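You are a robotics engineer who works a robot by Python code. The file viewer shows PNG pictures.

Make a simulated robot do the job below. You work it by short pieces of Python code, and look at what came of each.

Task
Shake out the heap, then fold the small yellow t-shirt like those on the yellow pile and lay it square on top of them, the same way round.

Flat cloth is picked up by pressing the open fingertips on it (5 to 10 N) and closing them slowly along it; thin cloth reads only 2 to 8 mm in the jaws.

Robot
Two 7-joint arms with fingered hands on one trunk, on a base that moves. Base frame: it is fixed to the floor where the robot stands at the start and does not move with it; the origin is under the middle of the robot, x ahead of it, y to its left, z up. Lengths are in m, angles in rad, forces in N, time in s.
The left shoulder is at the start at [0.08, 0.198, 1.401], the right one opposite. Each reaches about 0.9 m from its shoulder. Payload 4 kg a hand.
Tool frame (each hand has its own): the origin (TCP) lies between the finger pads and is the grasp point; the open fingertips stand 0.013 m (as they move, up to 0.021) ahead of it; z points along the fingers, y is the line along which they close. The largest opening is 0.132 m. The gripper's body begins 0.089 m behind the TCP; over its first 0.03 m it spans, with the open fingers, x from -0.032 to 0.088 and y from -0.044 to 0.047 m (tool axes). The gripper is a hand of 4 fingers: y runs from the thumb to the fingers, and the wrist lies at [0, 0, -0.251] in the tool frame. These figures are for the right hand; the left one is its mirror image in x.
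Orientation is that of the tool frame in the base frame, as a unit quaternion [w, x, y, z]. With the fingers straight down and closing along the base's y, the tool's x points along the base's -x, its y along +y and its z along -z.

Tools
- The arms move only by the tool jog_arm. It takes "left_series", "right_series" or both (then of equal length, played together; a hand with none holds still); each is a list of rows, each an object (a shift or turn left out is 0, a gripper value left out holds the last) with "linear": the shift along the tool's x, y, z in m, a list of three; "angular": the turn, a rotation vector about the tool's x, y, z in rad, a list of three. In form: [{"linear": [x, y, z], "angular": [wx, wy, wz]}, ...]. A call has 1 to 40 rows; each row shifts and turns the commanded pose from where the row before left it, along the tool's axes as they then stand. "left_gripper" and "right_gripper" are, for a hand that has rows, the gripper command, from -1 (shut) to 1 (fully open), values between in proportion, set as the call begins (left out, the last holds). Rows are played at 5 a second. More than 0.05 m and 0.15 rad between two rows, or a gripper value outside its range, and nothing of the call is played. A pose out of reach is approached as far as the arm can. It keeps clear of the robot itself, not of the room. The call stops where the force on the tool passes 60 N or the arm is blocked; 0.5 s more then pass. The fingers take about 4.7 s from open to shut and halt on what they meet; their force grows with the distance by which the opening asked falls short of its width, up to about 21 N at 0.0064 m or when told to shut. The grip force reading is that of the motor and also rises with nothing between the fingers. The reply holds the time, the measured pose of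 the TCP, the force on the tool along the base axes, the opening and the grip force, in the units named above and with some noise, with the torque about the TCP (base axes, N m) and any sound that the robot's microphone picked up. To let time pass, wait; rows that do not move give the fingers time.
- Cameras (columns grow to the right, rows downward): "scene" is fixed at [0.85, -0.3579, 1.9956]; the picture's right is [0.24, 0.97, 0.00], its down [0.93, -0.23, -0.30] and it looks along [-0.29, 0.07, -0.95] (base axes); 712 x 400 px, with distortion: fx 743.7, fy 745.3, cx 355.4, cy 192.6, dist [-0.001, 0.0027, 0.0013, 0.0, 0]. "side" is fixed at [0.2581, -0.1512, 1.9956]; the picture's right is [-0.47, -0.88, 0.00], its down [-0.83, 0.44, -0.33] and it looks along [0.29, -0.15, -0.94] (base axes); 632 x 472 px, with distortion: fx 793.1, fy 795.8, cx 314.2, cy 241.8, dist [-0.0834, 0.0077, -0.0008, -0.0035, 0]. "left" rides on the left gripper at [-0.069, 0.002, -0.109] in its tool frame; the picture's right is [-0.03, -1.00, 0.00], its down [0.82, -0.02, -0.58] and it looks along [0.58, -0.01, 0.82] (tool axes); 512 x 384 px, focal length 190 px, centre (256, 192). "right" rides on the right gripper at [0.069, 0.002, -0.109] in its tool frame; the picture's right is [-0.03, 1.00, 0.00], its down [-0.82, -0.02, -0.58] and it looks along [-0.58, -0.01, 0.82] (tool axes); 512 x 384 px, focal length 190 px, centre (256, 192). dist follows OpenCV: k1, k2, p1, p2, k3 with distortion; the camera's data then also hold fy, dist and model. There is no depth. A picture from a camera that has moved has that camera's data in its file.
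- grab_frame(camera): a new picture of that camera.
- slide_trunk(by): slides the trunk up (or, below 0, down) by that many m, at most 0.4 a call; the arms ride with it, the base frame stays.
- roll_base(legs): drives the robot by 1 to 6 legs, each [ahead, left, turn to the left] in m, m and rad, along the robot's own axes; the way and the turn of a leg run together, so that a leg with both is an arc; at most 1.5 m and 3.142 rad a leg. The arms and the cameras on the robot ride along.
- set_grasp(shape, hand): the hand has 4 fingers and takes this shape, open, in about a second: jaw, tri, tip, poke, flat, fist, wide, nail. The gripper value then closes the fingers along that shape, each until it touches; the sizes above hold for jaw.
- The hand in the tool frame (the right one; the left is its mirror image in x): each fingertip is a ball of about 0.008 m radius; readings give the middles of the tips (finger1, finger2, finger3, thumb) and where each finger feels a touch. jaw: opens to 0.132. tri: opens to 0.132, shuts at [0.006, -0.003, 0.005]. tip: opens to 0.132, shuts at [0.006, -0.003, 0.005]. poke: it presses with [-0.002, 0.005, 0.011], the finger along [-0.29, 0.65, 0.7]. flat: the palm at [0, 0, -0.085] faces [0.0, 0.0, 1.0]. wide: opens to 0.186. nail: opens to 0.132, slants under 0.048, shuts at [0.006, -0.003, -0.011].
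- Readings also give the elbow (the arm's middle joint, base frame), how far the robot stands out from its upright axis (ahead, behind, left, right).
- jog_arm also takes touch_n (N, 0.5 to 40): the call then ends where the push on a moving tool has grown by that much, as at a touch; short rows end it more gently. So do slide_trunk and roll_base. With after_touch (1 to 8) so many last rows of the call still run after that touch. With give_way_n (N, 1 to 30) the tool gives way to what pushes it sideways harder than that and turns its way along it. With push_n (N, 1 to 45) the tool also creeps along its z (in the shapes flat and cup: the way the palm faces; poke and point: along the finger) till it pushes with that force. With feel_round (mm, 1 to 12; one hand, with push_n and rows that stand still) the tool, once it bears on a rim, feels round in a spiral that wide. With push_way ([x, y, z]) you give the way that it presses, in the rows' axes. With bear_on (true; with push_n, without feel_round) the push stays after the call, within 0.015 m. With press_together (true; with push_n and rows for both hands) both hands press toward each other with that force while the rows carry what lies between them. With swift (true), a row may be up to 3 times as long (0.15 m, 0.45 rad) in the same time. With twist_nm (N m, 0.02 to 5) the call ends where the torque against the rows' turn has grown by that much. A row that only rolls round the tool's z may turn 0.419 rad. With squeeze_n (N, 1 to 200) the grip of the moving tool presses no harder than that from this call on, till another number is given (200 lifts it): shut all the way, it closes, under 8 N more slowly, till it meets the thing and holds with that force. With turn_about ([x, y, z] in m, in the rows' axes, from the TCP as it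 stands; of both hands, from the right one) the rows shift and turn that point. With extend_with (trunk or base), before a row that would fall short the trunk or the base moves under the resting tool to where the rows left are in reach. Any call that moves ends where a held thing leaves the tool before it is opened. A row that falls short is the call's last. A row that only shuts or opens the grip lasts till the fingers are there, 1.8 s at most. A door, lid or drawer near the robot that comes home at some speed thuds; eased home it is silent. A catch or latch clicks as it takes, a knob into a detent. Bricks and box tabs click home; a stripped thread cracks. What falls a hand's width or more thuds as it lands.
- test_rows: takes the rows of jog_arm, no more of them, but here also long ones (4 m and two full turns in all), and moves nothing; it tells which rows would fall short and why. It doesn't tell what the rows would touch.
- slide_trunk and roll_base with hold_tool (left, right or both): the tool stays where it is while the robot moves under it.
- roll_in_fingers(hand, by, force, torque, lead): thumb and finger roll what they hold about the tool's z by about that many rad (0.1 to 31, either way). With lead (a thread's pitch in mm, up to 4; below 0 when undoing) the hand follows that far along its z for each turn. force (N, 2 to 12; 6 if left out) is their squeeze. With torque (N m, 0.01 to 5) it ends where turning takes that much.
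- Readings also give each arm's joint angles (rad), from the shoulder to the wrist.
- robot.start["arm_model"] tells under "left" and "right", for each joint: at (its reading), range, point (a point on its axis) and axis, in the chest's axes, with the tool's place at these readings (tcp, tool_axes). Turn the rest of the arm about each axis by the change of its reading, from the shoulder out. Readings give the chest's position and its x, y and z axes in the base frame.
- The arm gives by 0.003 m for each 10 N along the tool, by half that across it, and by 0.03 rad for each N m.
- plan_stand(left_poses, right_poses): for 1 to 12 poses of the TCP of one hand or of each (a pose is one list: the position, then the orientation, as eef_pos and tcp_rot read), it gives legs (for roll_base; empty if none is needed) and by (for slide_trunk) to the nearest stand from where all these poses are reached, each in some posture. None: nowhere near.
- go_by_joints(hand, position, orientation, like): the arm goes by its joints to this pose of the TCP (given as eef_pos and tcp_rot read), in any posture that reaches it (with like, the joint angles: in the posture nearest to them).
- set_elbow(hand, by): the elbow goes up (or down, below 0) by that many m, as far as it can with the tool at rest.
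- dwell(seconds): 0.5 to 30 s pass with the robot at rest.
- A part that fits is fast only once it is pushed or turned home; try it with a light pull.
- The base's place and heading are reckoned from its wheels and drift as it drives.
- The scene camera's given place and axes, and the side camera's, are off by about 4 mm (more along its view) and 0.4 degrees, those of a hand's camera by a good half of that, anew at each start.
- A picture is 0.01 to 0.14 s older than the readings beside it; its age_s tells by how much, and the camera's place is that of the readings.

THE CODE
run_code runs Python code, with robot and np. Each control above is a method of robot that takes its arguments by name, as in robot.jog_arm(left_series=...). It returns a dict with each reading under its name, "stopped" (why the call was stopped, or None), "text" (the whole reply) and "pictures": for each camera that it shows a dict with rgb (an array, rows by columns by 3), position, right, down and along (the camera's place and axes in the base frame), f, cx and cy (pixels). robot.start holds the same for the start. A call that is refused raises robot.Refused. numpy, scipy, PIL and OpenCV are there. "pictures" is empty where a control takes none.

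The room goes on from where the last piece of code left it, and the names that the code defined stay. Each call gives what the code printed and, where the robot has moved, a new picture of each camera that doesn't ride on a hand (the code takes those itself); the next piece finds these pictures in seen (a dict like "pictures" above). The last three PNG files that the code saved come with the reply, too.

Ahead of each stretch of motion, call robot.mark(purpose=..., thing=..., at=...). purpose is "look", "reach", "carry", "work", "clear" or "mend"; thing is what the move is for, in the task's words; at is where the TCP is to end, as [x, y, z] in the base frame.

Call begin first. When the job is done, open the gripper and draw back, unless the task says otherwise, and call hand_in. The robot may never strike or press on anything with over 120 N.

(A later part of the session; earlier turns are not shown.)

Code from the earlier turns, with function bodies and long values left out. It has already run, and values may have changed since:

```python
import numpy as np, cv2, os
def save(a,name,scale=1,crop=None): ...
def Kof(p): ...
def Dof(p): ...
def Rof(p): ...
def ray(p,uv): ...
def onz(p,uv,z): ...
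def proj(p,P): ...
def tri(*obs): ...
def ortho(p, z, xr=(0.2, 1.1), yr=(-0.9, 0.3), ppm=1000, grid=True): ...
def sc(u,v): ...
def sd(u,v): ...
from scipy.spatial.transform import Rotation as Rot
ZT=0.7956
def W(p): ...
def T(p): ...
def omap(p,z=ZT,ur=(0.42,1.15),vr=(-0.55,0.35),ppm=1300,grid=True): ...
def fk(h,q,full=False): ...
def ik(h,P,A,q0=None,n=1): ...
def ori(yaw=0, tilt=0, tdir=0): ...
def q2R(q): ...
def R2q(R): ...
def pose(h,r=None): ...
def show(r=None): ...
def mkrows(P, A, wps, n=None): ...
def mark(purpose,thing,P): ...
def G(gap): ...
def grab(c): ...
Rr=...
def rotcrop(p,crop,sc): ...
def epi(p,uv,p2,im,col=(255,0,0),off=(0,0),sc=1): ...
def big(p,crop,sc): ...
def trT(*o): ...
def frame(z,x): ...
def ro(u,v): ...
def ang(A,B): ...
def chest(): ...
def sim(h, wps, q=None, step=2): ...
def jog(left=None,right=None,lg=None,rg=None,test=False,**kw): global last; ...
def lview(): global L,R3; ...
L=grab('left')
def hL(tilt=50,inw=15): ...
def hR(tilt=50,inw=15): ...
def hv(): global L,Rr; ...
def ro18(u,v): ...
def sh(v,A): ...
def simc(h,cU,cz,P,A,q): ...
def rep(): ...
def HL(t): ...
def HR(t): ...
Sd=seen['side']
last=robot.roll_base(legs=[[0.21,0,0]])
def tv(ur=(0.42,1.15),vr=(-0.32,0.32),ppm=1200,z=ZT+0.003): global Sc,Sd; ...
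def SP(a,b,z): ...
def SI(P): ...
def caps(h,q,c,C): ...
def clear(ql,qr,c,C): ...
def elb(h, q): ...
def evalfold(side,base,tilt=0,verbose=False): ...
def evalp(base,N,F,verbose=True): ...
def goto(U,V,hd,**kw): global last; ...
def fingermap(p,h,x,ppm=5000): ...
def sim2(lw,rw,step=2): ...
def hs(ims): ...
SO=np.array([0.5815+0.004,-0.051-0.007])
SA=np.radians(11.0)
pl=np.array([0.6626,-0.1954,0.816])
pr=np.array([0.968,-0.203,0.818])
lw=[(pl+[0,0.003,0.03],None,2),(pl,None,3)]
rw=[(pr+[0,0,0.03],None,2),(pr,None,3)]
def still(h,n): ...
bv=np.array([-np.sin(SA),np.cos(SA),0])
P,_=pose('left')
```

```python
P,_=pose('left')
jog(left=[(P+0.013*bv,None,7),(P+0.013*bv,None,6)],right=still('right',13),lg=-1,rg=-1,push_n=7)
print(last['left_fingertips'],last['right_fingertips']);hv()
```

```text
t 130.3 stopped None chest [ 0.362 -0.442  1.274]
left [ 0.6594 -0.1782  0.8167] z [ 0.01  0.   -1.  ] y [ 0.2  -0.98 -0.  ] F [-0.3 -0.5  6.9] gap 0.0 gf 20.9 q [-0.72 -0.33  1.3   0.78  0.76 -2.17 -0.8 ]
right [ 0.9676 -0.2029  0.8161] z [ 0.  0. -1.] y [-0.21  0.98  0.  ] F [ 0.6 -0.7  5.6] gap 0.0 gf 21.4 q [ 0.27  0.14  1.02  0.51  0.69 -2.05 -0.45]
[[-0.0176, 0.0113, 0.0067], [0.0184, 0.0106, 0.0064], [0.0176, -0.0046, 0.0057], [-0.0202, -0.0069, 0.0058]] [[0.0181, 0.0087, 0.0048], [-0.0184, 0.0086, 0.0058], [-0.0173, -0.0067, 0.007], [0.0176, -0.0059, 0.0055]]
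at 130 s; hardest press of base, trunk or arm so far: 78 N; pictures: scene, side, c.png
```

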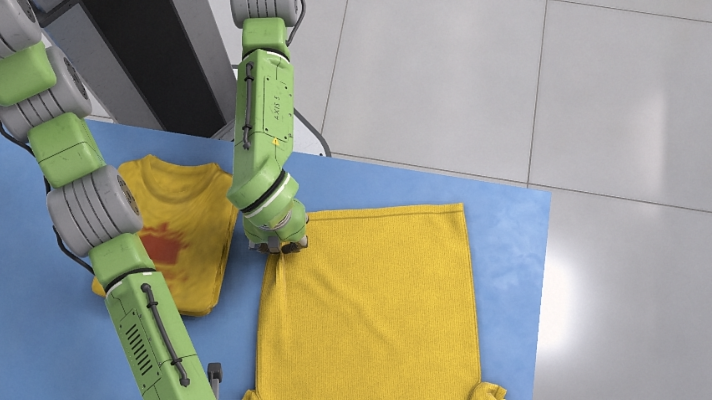

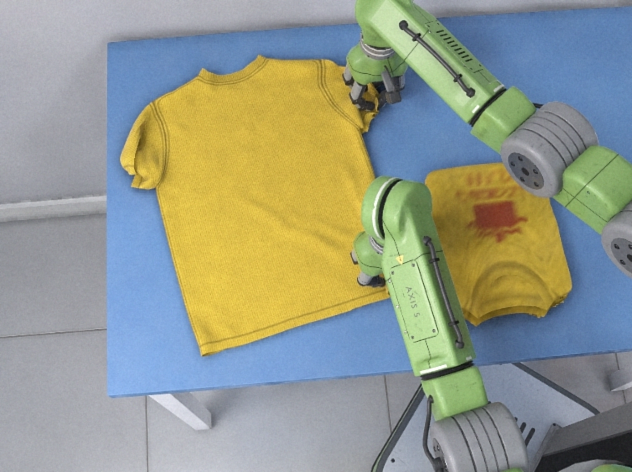

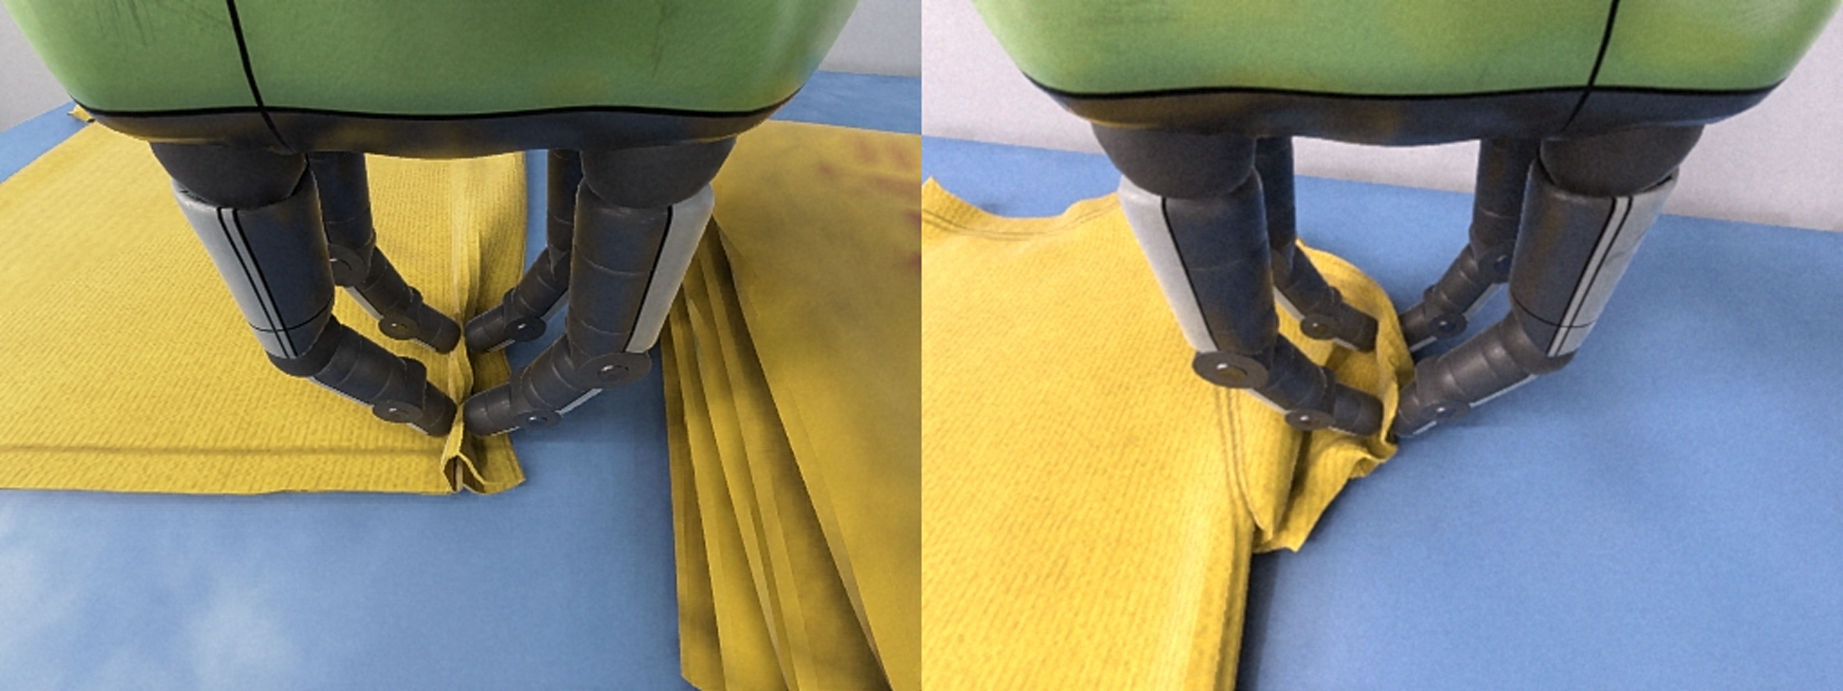

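```python
Y=11.3
print(SI(pose('left')[0]),SI(pose('right')[0]))
lw=[(SP(0.05,-0.124,0.842),ori(Y+180,3,Y-90),3),(SP(0.05,-0.095,0.857),ori(Y+180,14,Y-90),4),(SP(0.05,-0.07,0.85),ori(Y+180,24,Y-90),4),(SP(0.05,-0.057,0.834),ori(Y+180,30,Y-90),3)]
rw=[(SP(0.352,-0.20,0.875),ori(Y),3),(SP(0.357,-0.115,0.92),ori(Y,5,Y),4),(SP(0.36,-0.025,0.895),ori(Y,12,Y+10),4),(SP(0.36,0.02,0.845),ori(Y,17,Y+15),3)]
sim2(lw,rw)
r=jog(left=lw,right=rw,test=True)
if 'every row is in reach' in r['text']:
    mark('work','small yellow t-shirt',rw[-1][0])
    jog(left=lw,right=rw);hv();tv(ur=(0.48,1.12),vr=(-0.28,0.28),ppm=1400)
```

```text
[ 0.04963251 -0.1321372 ] [ 0.34741339 -0.21509891]
clear 0.094 zmin 0.96 | l e0.000 [-0.66 -0.33  1.37  0.75  0.86 -2.25 -0.8 ] el[0.04 0.23] r0.02 m0.009 | r e0.000 [ 0.25  0.2   1.12  0.43  0.77 -2.19 -0.34] el[0.11 0.2 ] r0.00 m0.020
clear 0.105 zmin 0.97 | l e0.000 [-0.48 -0.28  1.4   0.66  1.1  -2.31 -0.89] el[0.04 0.22] r0.05 m0.008 | r e0.000 [ 0.09  0.4   1.04  0.37  0.7  -2.16 -0.21] el[0.14 0.2 ] r0.02 m0.024
clear 0.112 zmin 0.96 | l e0.000 [-0.34 -0.18  1.33  0.55  1.27 -2.34 -0.99] el[0.05 0.21] r0.04 m0.006 | r e0.000 [-0.05  0.6   0.75  0.37  0.48 -1.86 -0.23] el[0.17 0.19] r0.03 m0.023
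clear 0.106 zmin 0.93 | l e0.000 [-0.26 -0.08  1.23  0.48  1.35 -2.33 -1.08] el[0.06 0.2 ] r0.03 m0.007 | r e0.000 [-0.11  0.71  0.5   0.36  0.3  -1.57 -0.26] el[0.19 0.18] r0.03 m0.022
every row is in reach
t 134.3 stopped None chest [ 0.363 -0.439  1.274]
left [ 0.6433 -0.1036  0.8304] z [ 0.1  -0.49 -0.86] y [ 0.18 -0.85  0.5 ] F [1.5 0.4 0.9] gap 0.0 gf 21.2 q [-0.26 -0.11  1.24  0.48  1.34 -2.33 -1.08]
right [0.9362 0.0298 0.8408] z [ 0.26  0.13 -0.96] y [-0.2   0.98  0.08] F [ 1.5 -0.9  0.2] gap 0.0 gf 21.1 q [-0.12  0.68  0.52  0.37  0.3  -1.58 -0.25]
at 135 s; hardest press of base, trunk or arm so far: 78 N; pictures: scene, side, c.png, a.png
```

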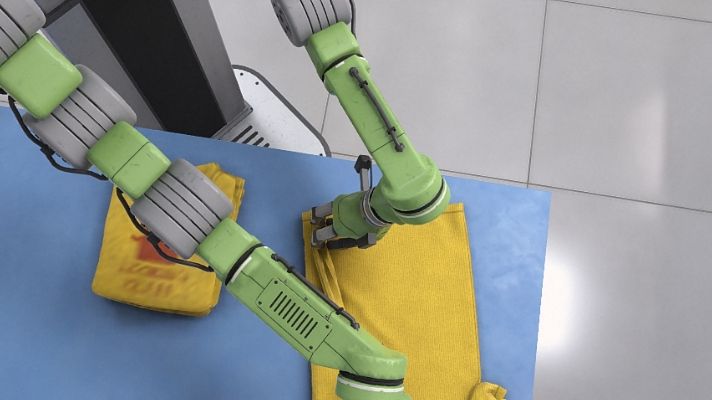

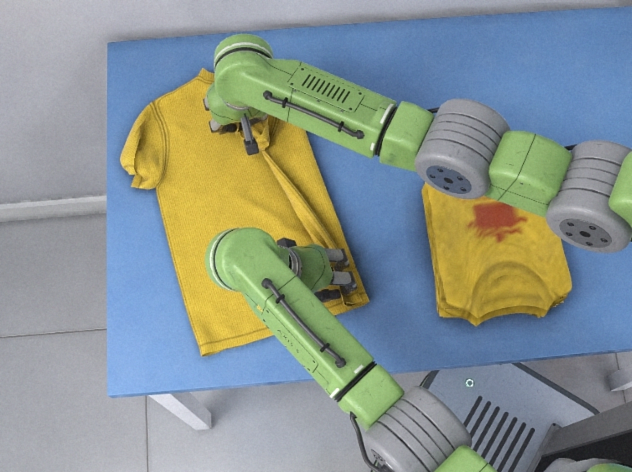

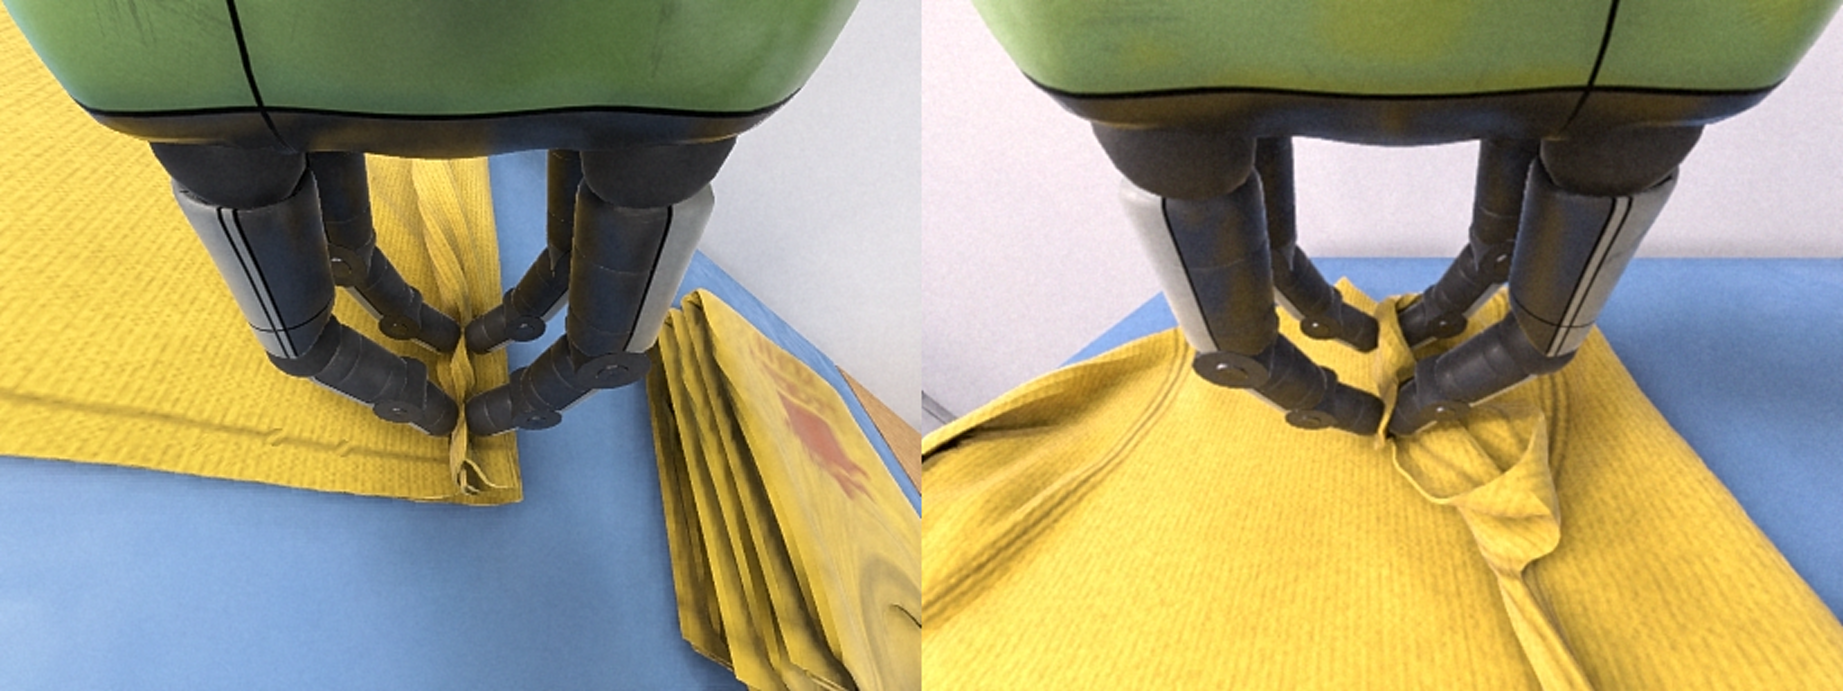

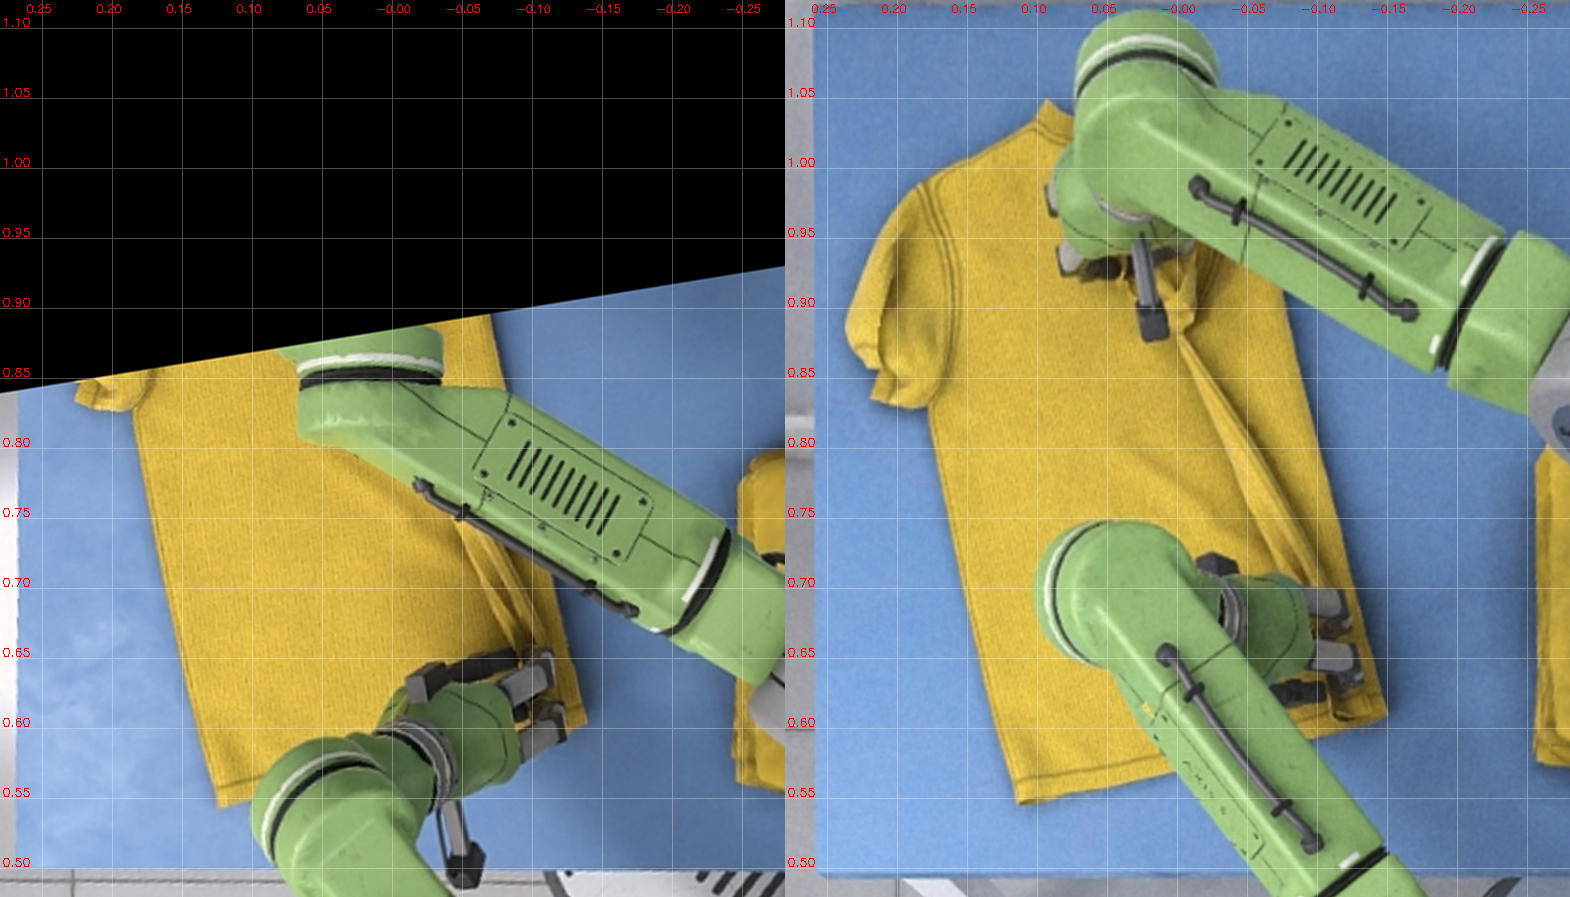

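```python
def smap(p,z=0.803,ar=(-0.04,0.52),br=(-0.2,0.28),ppm=1700,off=(0,0)):
    Rs=Rot.from_euler('z',SA).as_matrix();q=dict(p)
    q['position']=Rs.T@(T(p['position'])+[off[0],off[1],0]-[SO[0],SO[1],0])
    for k in('right','down','along'): q[k]=Rs.T@T(p[k])
    return ortho(q,z,ar,br,ppm)
save(hs([smap(Rr),smap(L)]),'a.png');save(smap(Sd,off=(0.004,-0.003)),'b.png')
```

```text
at 135 s; hardest press of base, trunk or arm so far: 78 N; pictures: a.png, b.png
```

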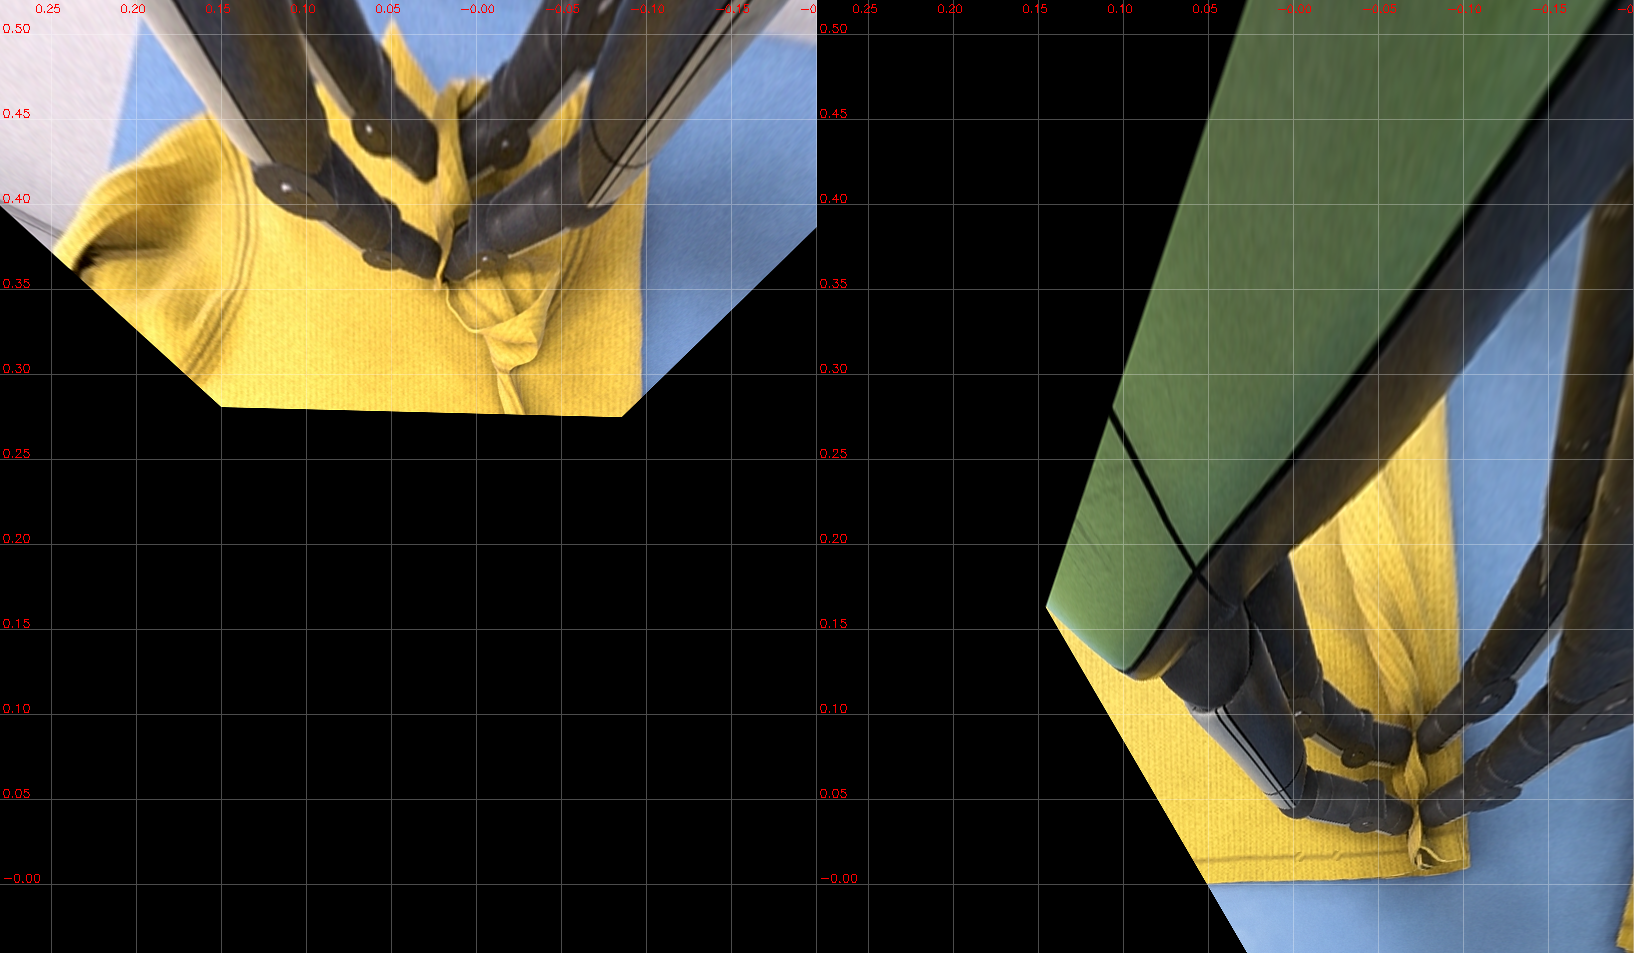

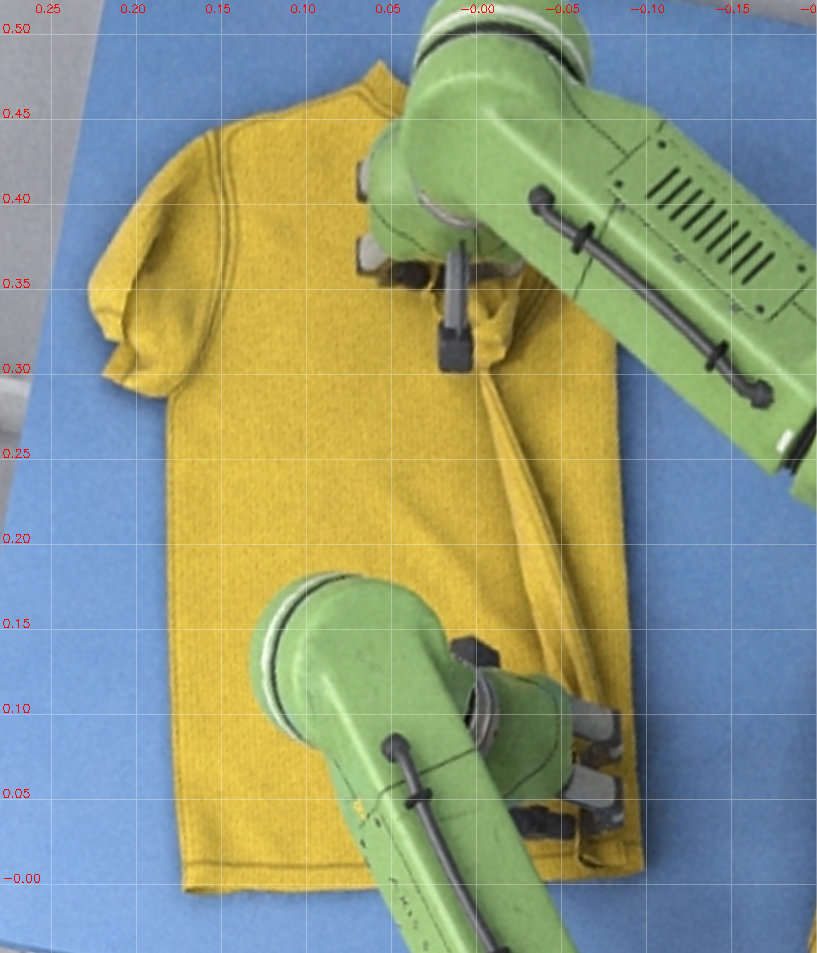

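```python
mark('clear','small yellow t-shirt',pose('right')[0])
jog(left=still('left',1),right=still('right',1),lg=G(0.034),rg=G(0.04));hv()
```

```text
t 136.0 stopped None chest [ 0.363 -0.439  1.274]
left [ 0.6432 -0.103   0.8306] z [ 0.1  -0.49 -0.86] y [ 0.17 -0.85  0.5 ] F [0.7 0.5 0.7] gap 0.0308 gf 0.0 q [-0.26 -0.1   1.24  0.48  1.35 -2.33 -1.08]
right [0.9363 0.03   0.8406] z [ 0.26  0.13 -0.96] y [-0.2   0.98  0.08] F [ 1.9 -0.7  0.2] gap 0.0338 gf 0.0 q [-0.12  0.69  0.52  0.37  0.3  -1.58 -0.25]
at 136 s; hardest press of base, trunk or arm so far: 78 N; pictures: scene, side, c.png
```

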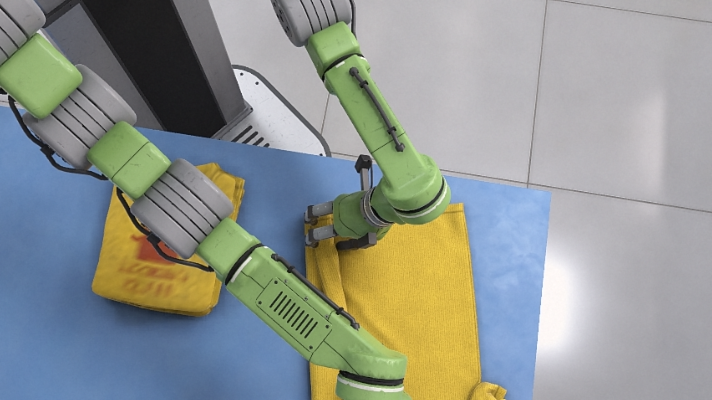

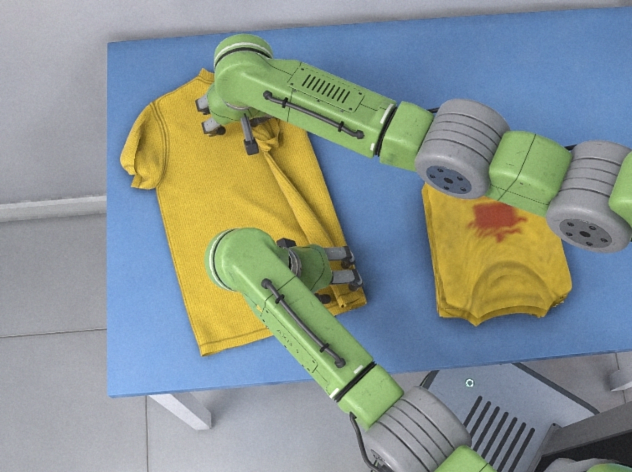

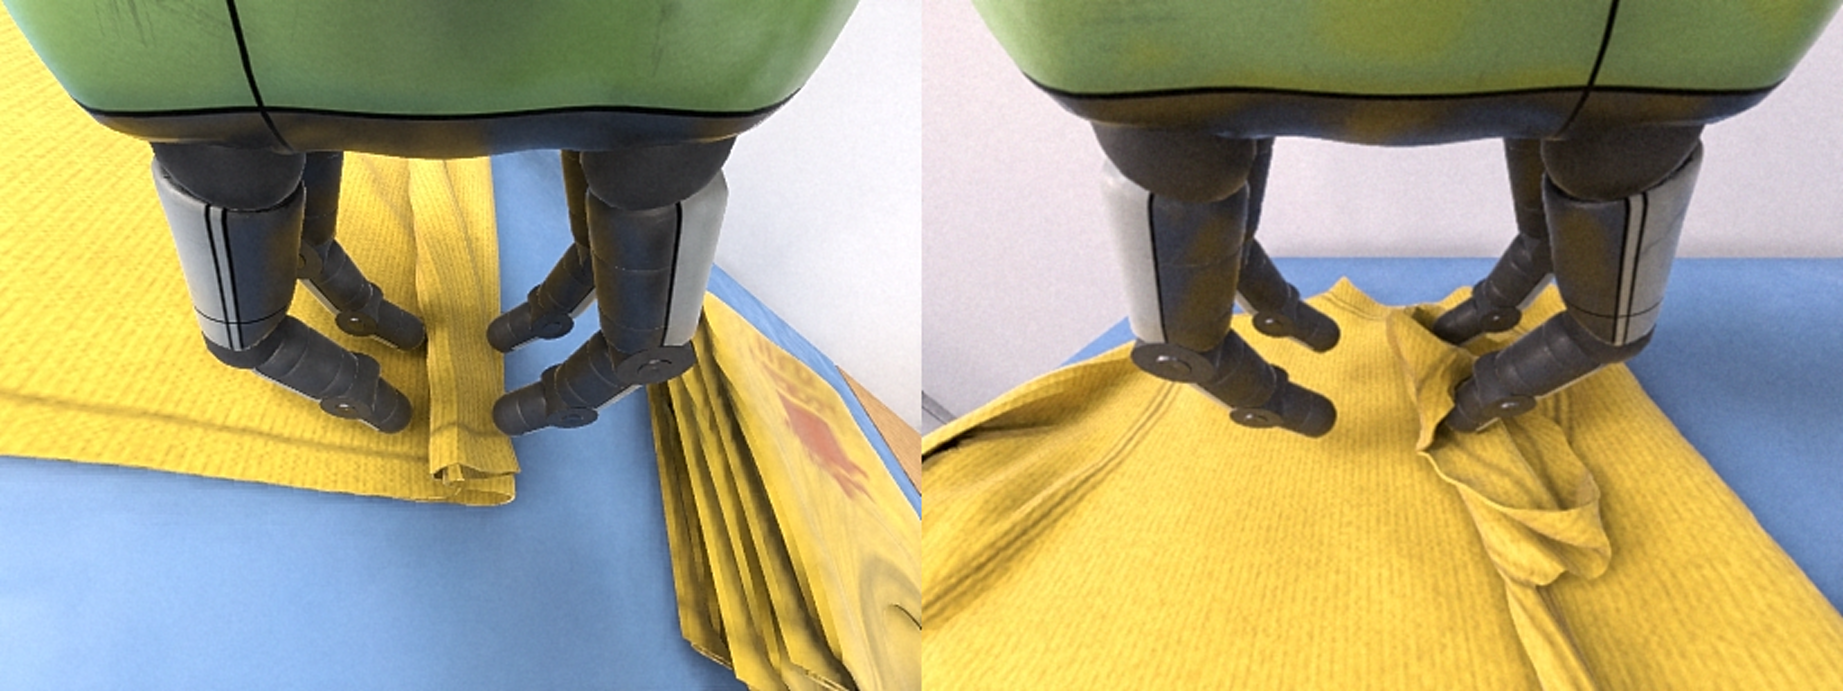

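```python
Sc=grab('scene');Sd=grab('side');L=grab('left');Rr=grab('right')
a=big(Sd,(300,230,390,320),9);b=big(Sc,(285,190,375,280),9)
save(hs([a,b]),'a.png');save(rotcrop(L,(190,150,340,300),6),'b.png')
def shc(X): 
    X=T(X);return np.r_[SI(X),X[2]].round(4)
for nm,uv in(('strip corner',(520,472)),('crest',(432,470)),('fold top',(513,490)),('fold bottom',(508,503))):
    print(nm,[shc(onz(L,ro18(*uv),z)) for z in(0.80,0.81,0.82,0.83)])
P,A=pose('left');print([shc(W(P+A@t)) for t in last['left_fingertips']])
```

```text
strip corner [array([ 0.0223, -0.1054,  0.8   ]), array([ 0.0188, -0.0971,  0.81  ]), array([ 0.0154, -0.0889,  0.82  ]), array([ 0.012 , -0.0807,  0.83  ])]
crest [array([ 0.0158, -0.061 ,  0.8   ]), array([ 0.0129, -0.0563,  0.81  ]), array([ 0.01  , -0.0516,  0.82  ]), array([ 0.007 , -0.0469,  0.83  ])]
fold top [array([ 0.0139, -0.1008,  0.8   ]), array([ 0.0111, -0.0929,  0.81  ]), array([ 0.0083, -0.0851,  0.82  ]), array([ 0.0056, -0.0772,  0.83  ])]
fold bottom [array([ 0.0083, -0.0978,  0.8   ]), array([ 0.0059, -0.0902,  0.81  ]), array([ 0.0036, -0.0825,  0.82  ]), array([ 0.0013, -0.0749,  0.83  ])]
[array([ 0.0311, -0.0749,  0.8369]), array([ 0.0665, -0.0737,  0.8371]), array([ 0.0663, -0.0396,  0.8173]), array([ 0.0294, -0.0398,  0.8167])]
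at 136 s; hardest press of base, trunk or arm so far: 78 N; pictures: a.png, b.png
```

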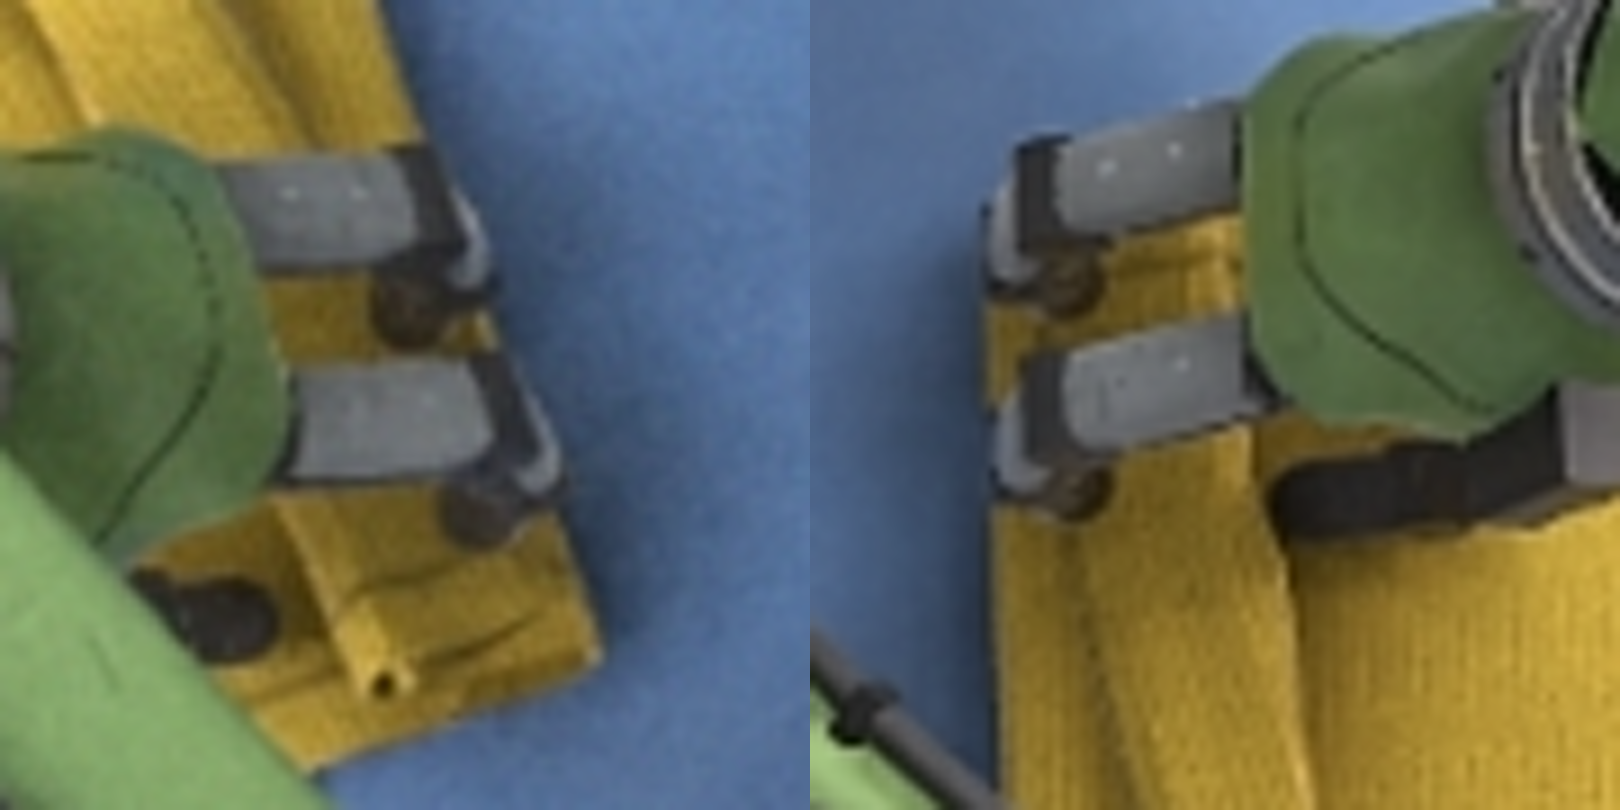

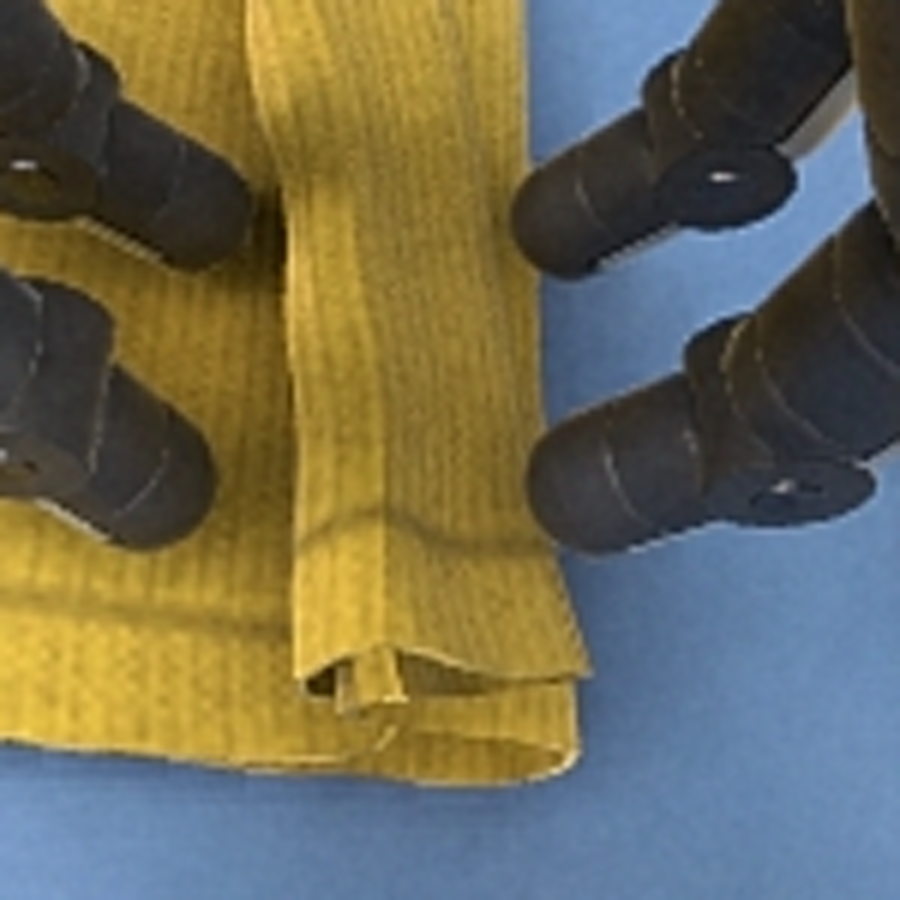

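```python
Ar=pose('right')[1]
lw=[(SP(0.048,-0.066,0.837),ori(Y+180,14,Y-90),6),(SP(0.045,-0.069,0.8255),ori(Y+180),3),(SP(0.045,-0.03,0.8245),ori(Y+180),4),(SP(0.045,0.04,0.8235),ori(Y+180),6),(SP(0.045,0.06,0.87),ori(Y+180),3)]
rw=[(SP(0.345,0.0,0.866),ori(Y,15,Y+10),6),(SP(0.338,-0.012,0.838),ori(Y,15,Y+10),3),(SP(0.338,0.025,0.837),ori(Y,17,Y+15),4),(SP(0.342,0.09,0.84),ori(Y,22,Y+20),6),(SP(0.34,0.10,0.885),ori(Y,22,Y+20),3)]
sim2(lw,rw)
r=jog(left=lw,right=rw,test=True)
if 'every row is in reach' in r['text']:
    mark('work','small yellow t-shirt',rw[-1][0])
    jog(left=lw,right=rw,lg=G(0.06),rg=G(0.078));hv();tv(ur=(0.48,1.12),vr=(-0.28,0.28),ppm=1400)
```

```text
clear 0.061 zmin 0.94 | l e0.000 [-0.42 -0.25  1.33  0.67  1.07 -2.28 -0.99] el[0.04 0.22] r0.05 m0.002 | r e0.000 [-0.11  0.56  0.7   0.4   0.38 -1.75 -0.21] el[0.17 0.19] r0.01 m0.006
clear 0.018 zmin 0.95 | l e0.000 [-0.57 -0.32  1.3   0.79  0.79 -2.22 -0.93] el[0.03 0.23] r0.08 m0.004 | r e0.000 [-0.1   0.48  0.71  0.44  0.37 -1.71 -0.23] el[0.16 0.19] r0.00 m0.010
clear 0.024 zmin 0.95 | l e0.000 [-0.47 -0.27  1.26  0.78  0.78 -2.22 -1.02] el[0.04 0.22] r0.00 m0.010 | r e0.000 [-0.15  0.61  0.58  0.39  0.31 -1.6  -0.22] el[0.17 0.18] r0.01 m0.009
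clear 0.035 zmin 0.94 | l e0.000 [-0.32 -0.15  1.18  0.74  0.78 -2.2  -1.18] el[0.05 0.21] r0.00 m0.012 | r e0.000 [-0.22  0.94  0.22  0.3   0.16 -1.36 -0.2 ] el[0.21 0.17] r0.02 m0.011
clear 0.050 zmin 0.99 | l e0.000 [-0.28 -0.12  1.29  0.68  0.86 -2.34 -1.14] el[0.06 0.2 ] r0.00 m0.017 | r e0.000 [-0.23  0.93  0.33  0.3   0.2  -1.48 -0.16] el[0.21 0.16] r0.00 m0.015
every row is in reach
t 141.9 stopped None chest [ 0.363 -0.439  1.274]
left [0.618  0.0094 0.8696] z [ 0. -0. -1.] y [ 0.19 -0.98  0.  ] F [ 0.8 -0.2 -1.3] gap 0.0598 gf 0.0 q [-0.28 -0.14  1.31  0.68  0.86 -2.33 -1.14]
right [0.9002 0.1051 0.8854] z [ 0.32  0.19 -0.93] y [-0.22  0.97  0.13] F [1.4 0.  0.3] gap 0.0766 gf 0.1 q [-0.24  0.91  0.37  0.28  0.2  -1.48 -0.16]
at 142 s; hardest press of base, trunk or arm so far: 78 N; pictures: scene, side, c.png, a.png
```

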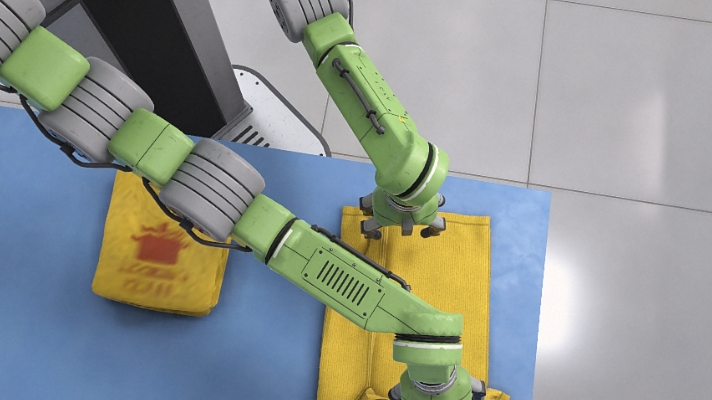

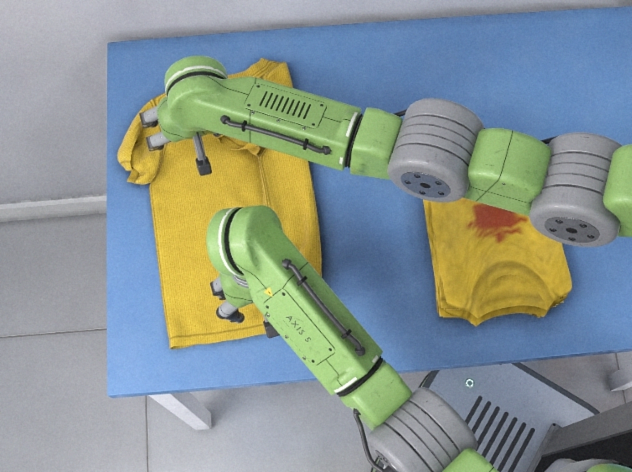

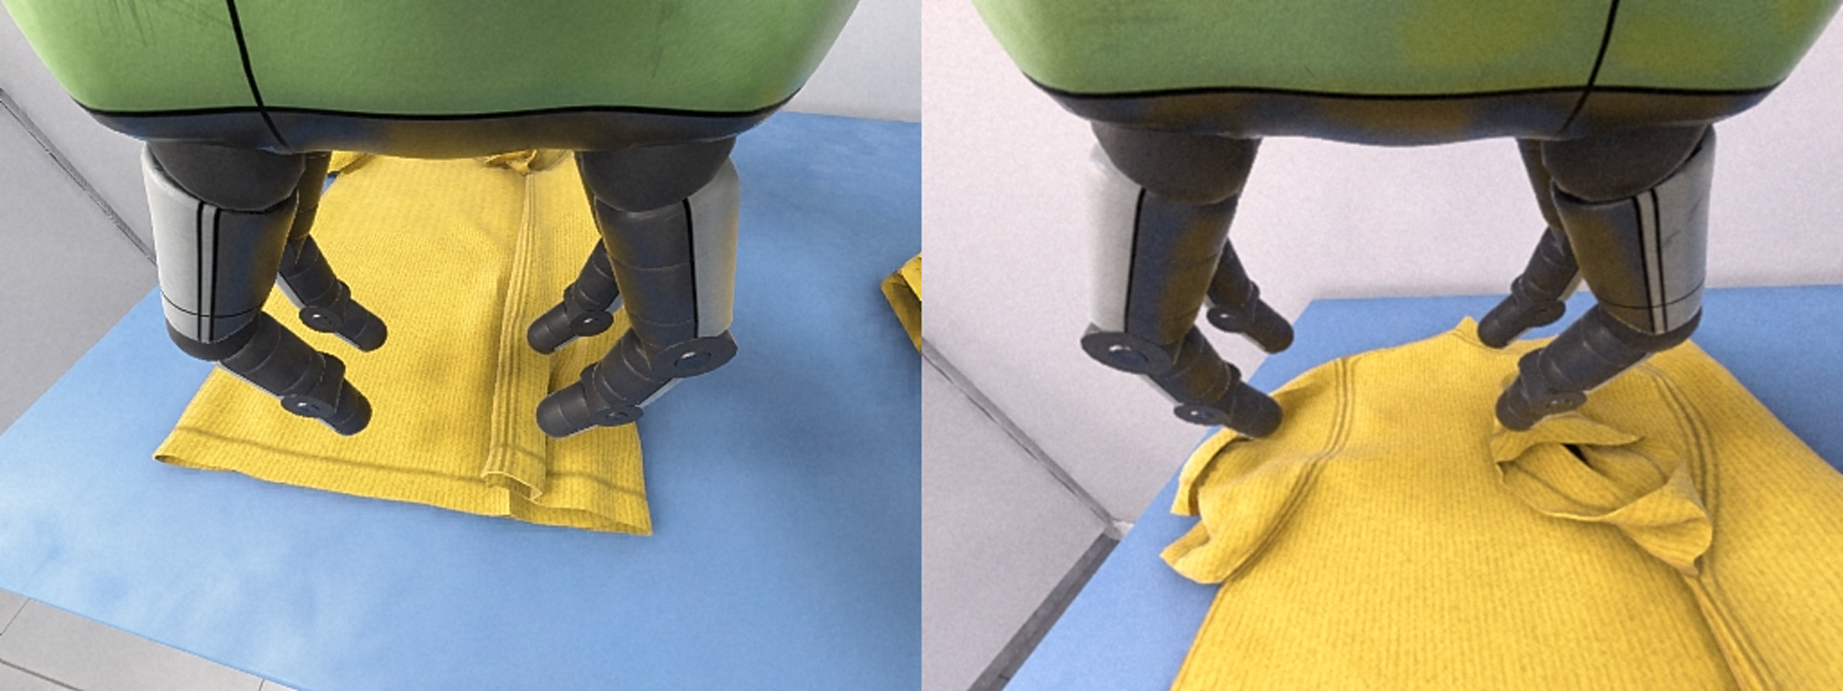

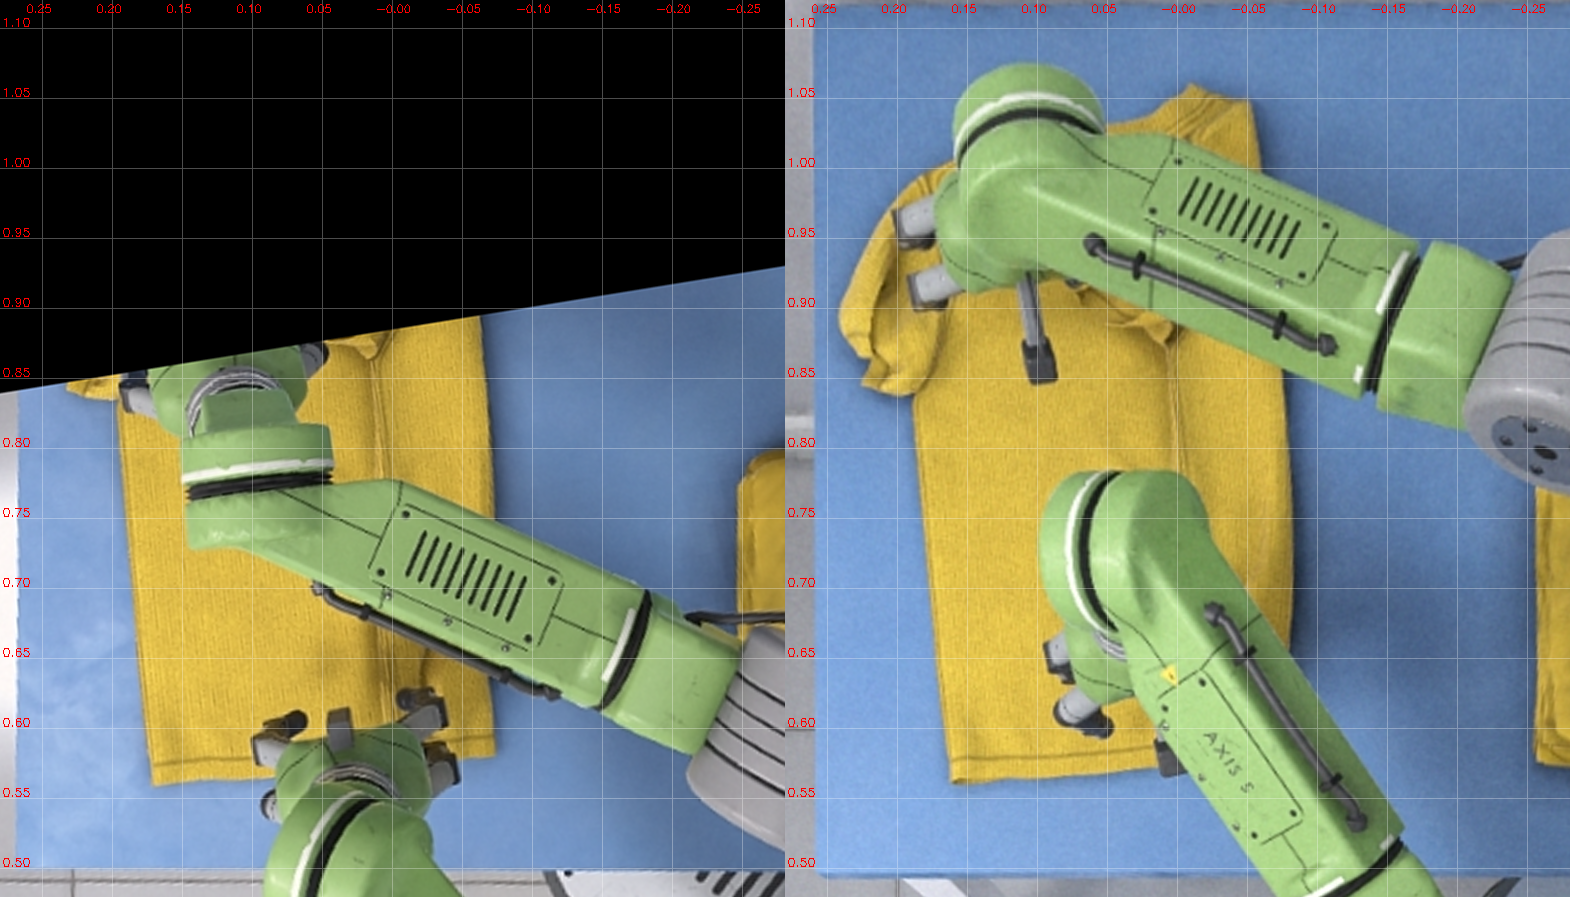

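```python
L2=L;R2=Rr
mark('reach','small yellow t-shirt',[0.9,0.3,0.885])
goto(0.362,-0.235,52);hv();tv(ur=(0.48,1.12),vr=(-0.28,0.28),ppm=1400)
save(hs([omap(L2,0.803,(0.52,0.95),(-0.15,0.22),2000),omap(R2,0.803,(0.67,1.10),(-0.12,0.27),2000)]),'b.png')
```

```text
leg [0.16264407 0.12796091] 0.0042728184523584956
t 144.2 stopped None chest [ 0.359 -0.229  1.274]
left [0.6132 0.2201 0.8693] z [ 0. -0. -1.] y [ 0.2  -0.98  0.  ] F [ 0.2 -1.3 -0.2] gap 0.0598 gf 0.0 q [-0.28 -0.14  1.31  0.68  0.86 -2.33 -1.14]
right [0.8953 0.3165 0.8849] z [ 0.32  0.19 -0.93] y [-0.22  0.97  0.13] F [ 1.7 -0.2  0.9] gap 0.0766 gf 0.1 q [-0.24  0.91  0.37  0.28  0.2  -1.48 -0.16]
at [ 0.356 -0.231  0.   ] 52.1
at 144 s; hardest press of base, trunk or arm so far: 78 N; pictures: scene, side, c.png, a.png, b.png
```

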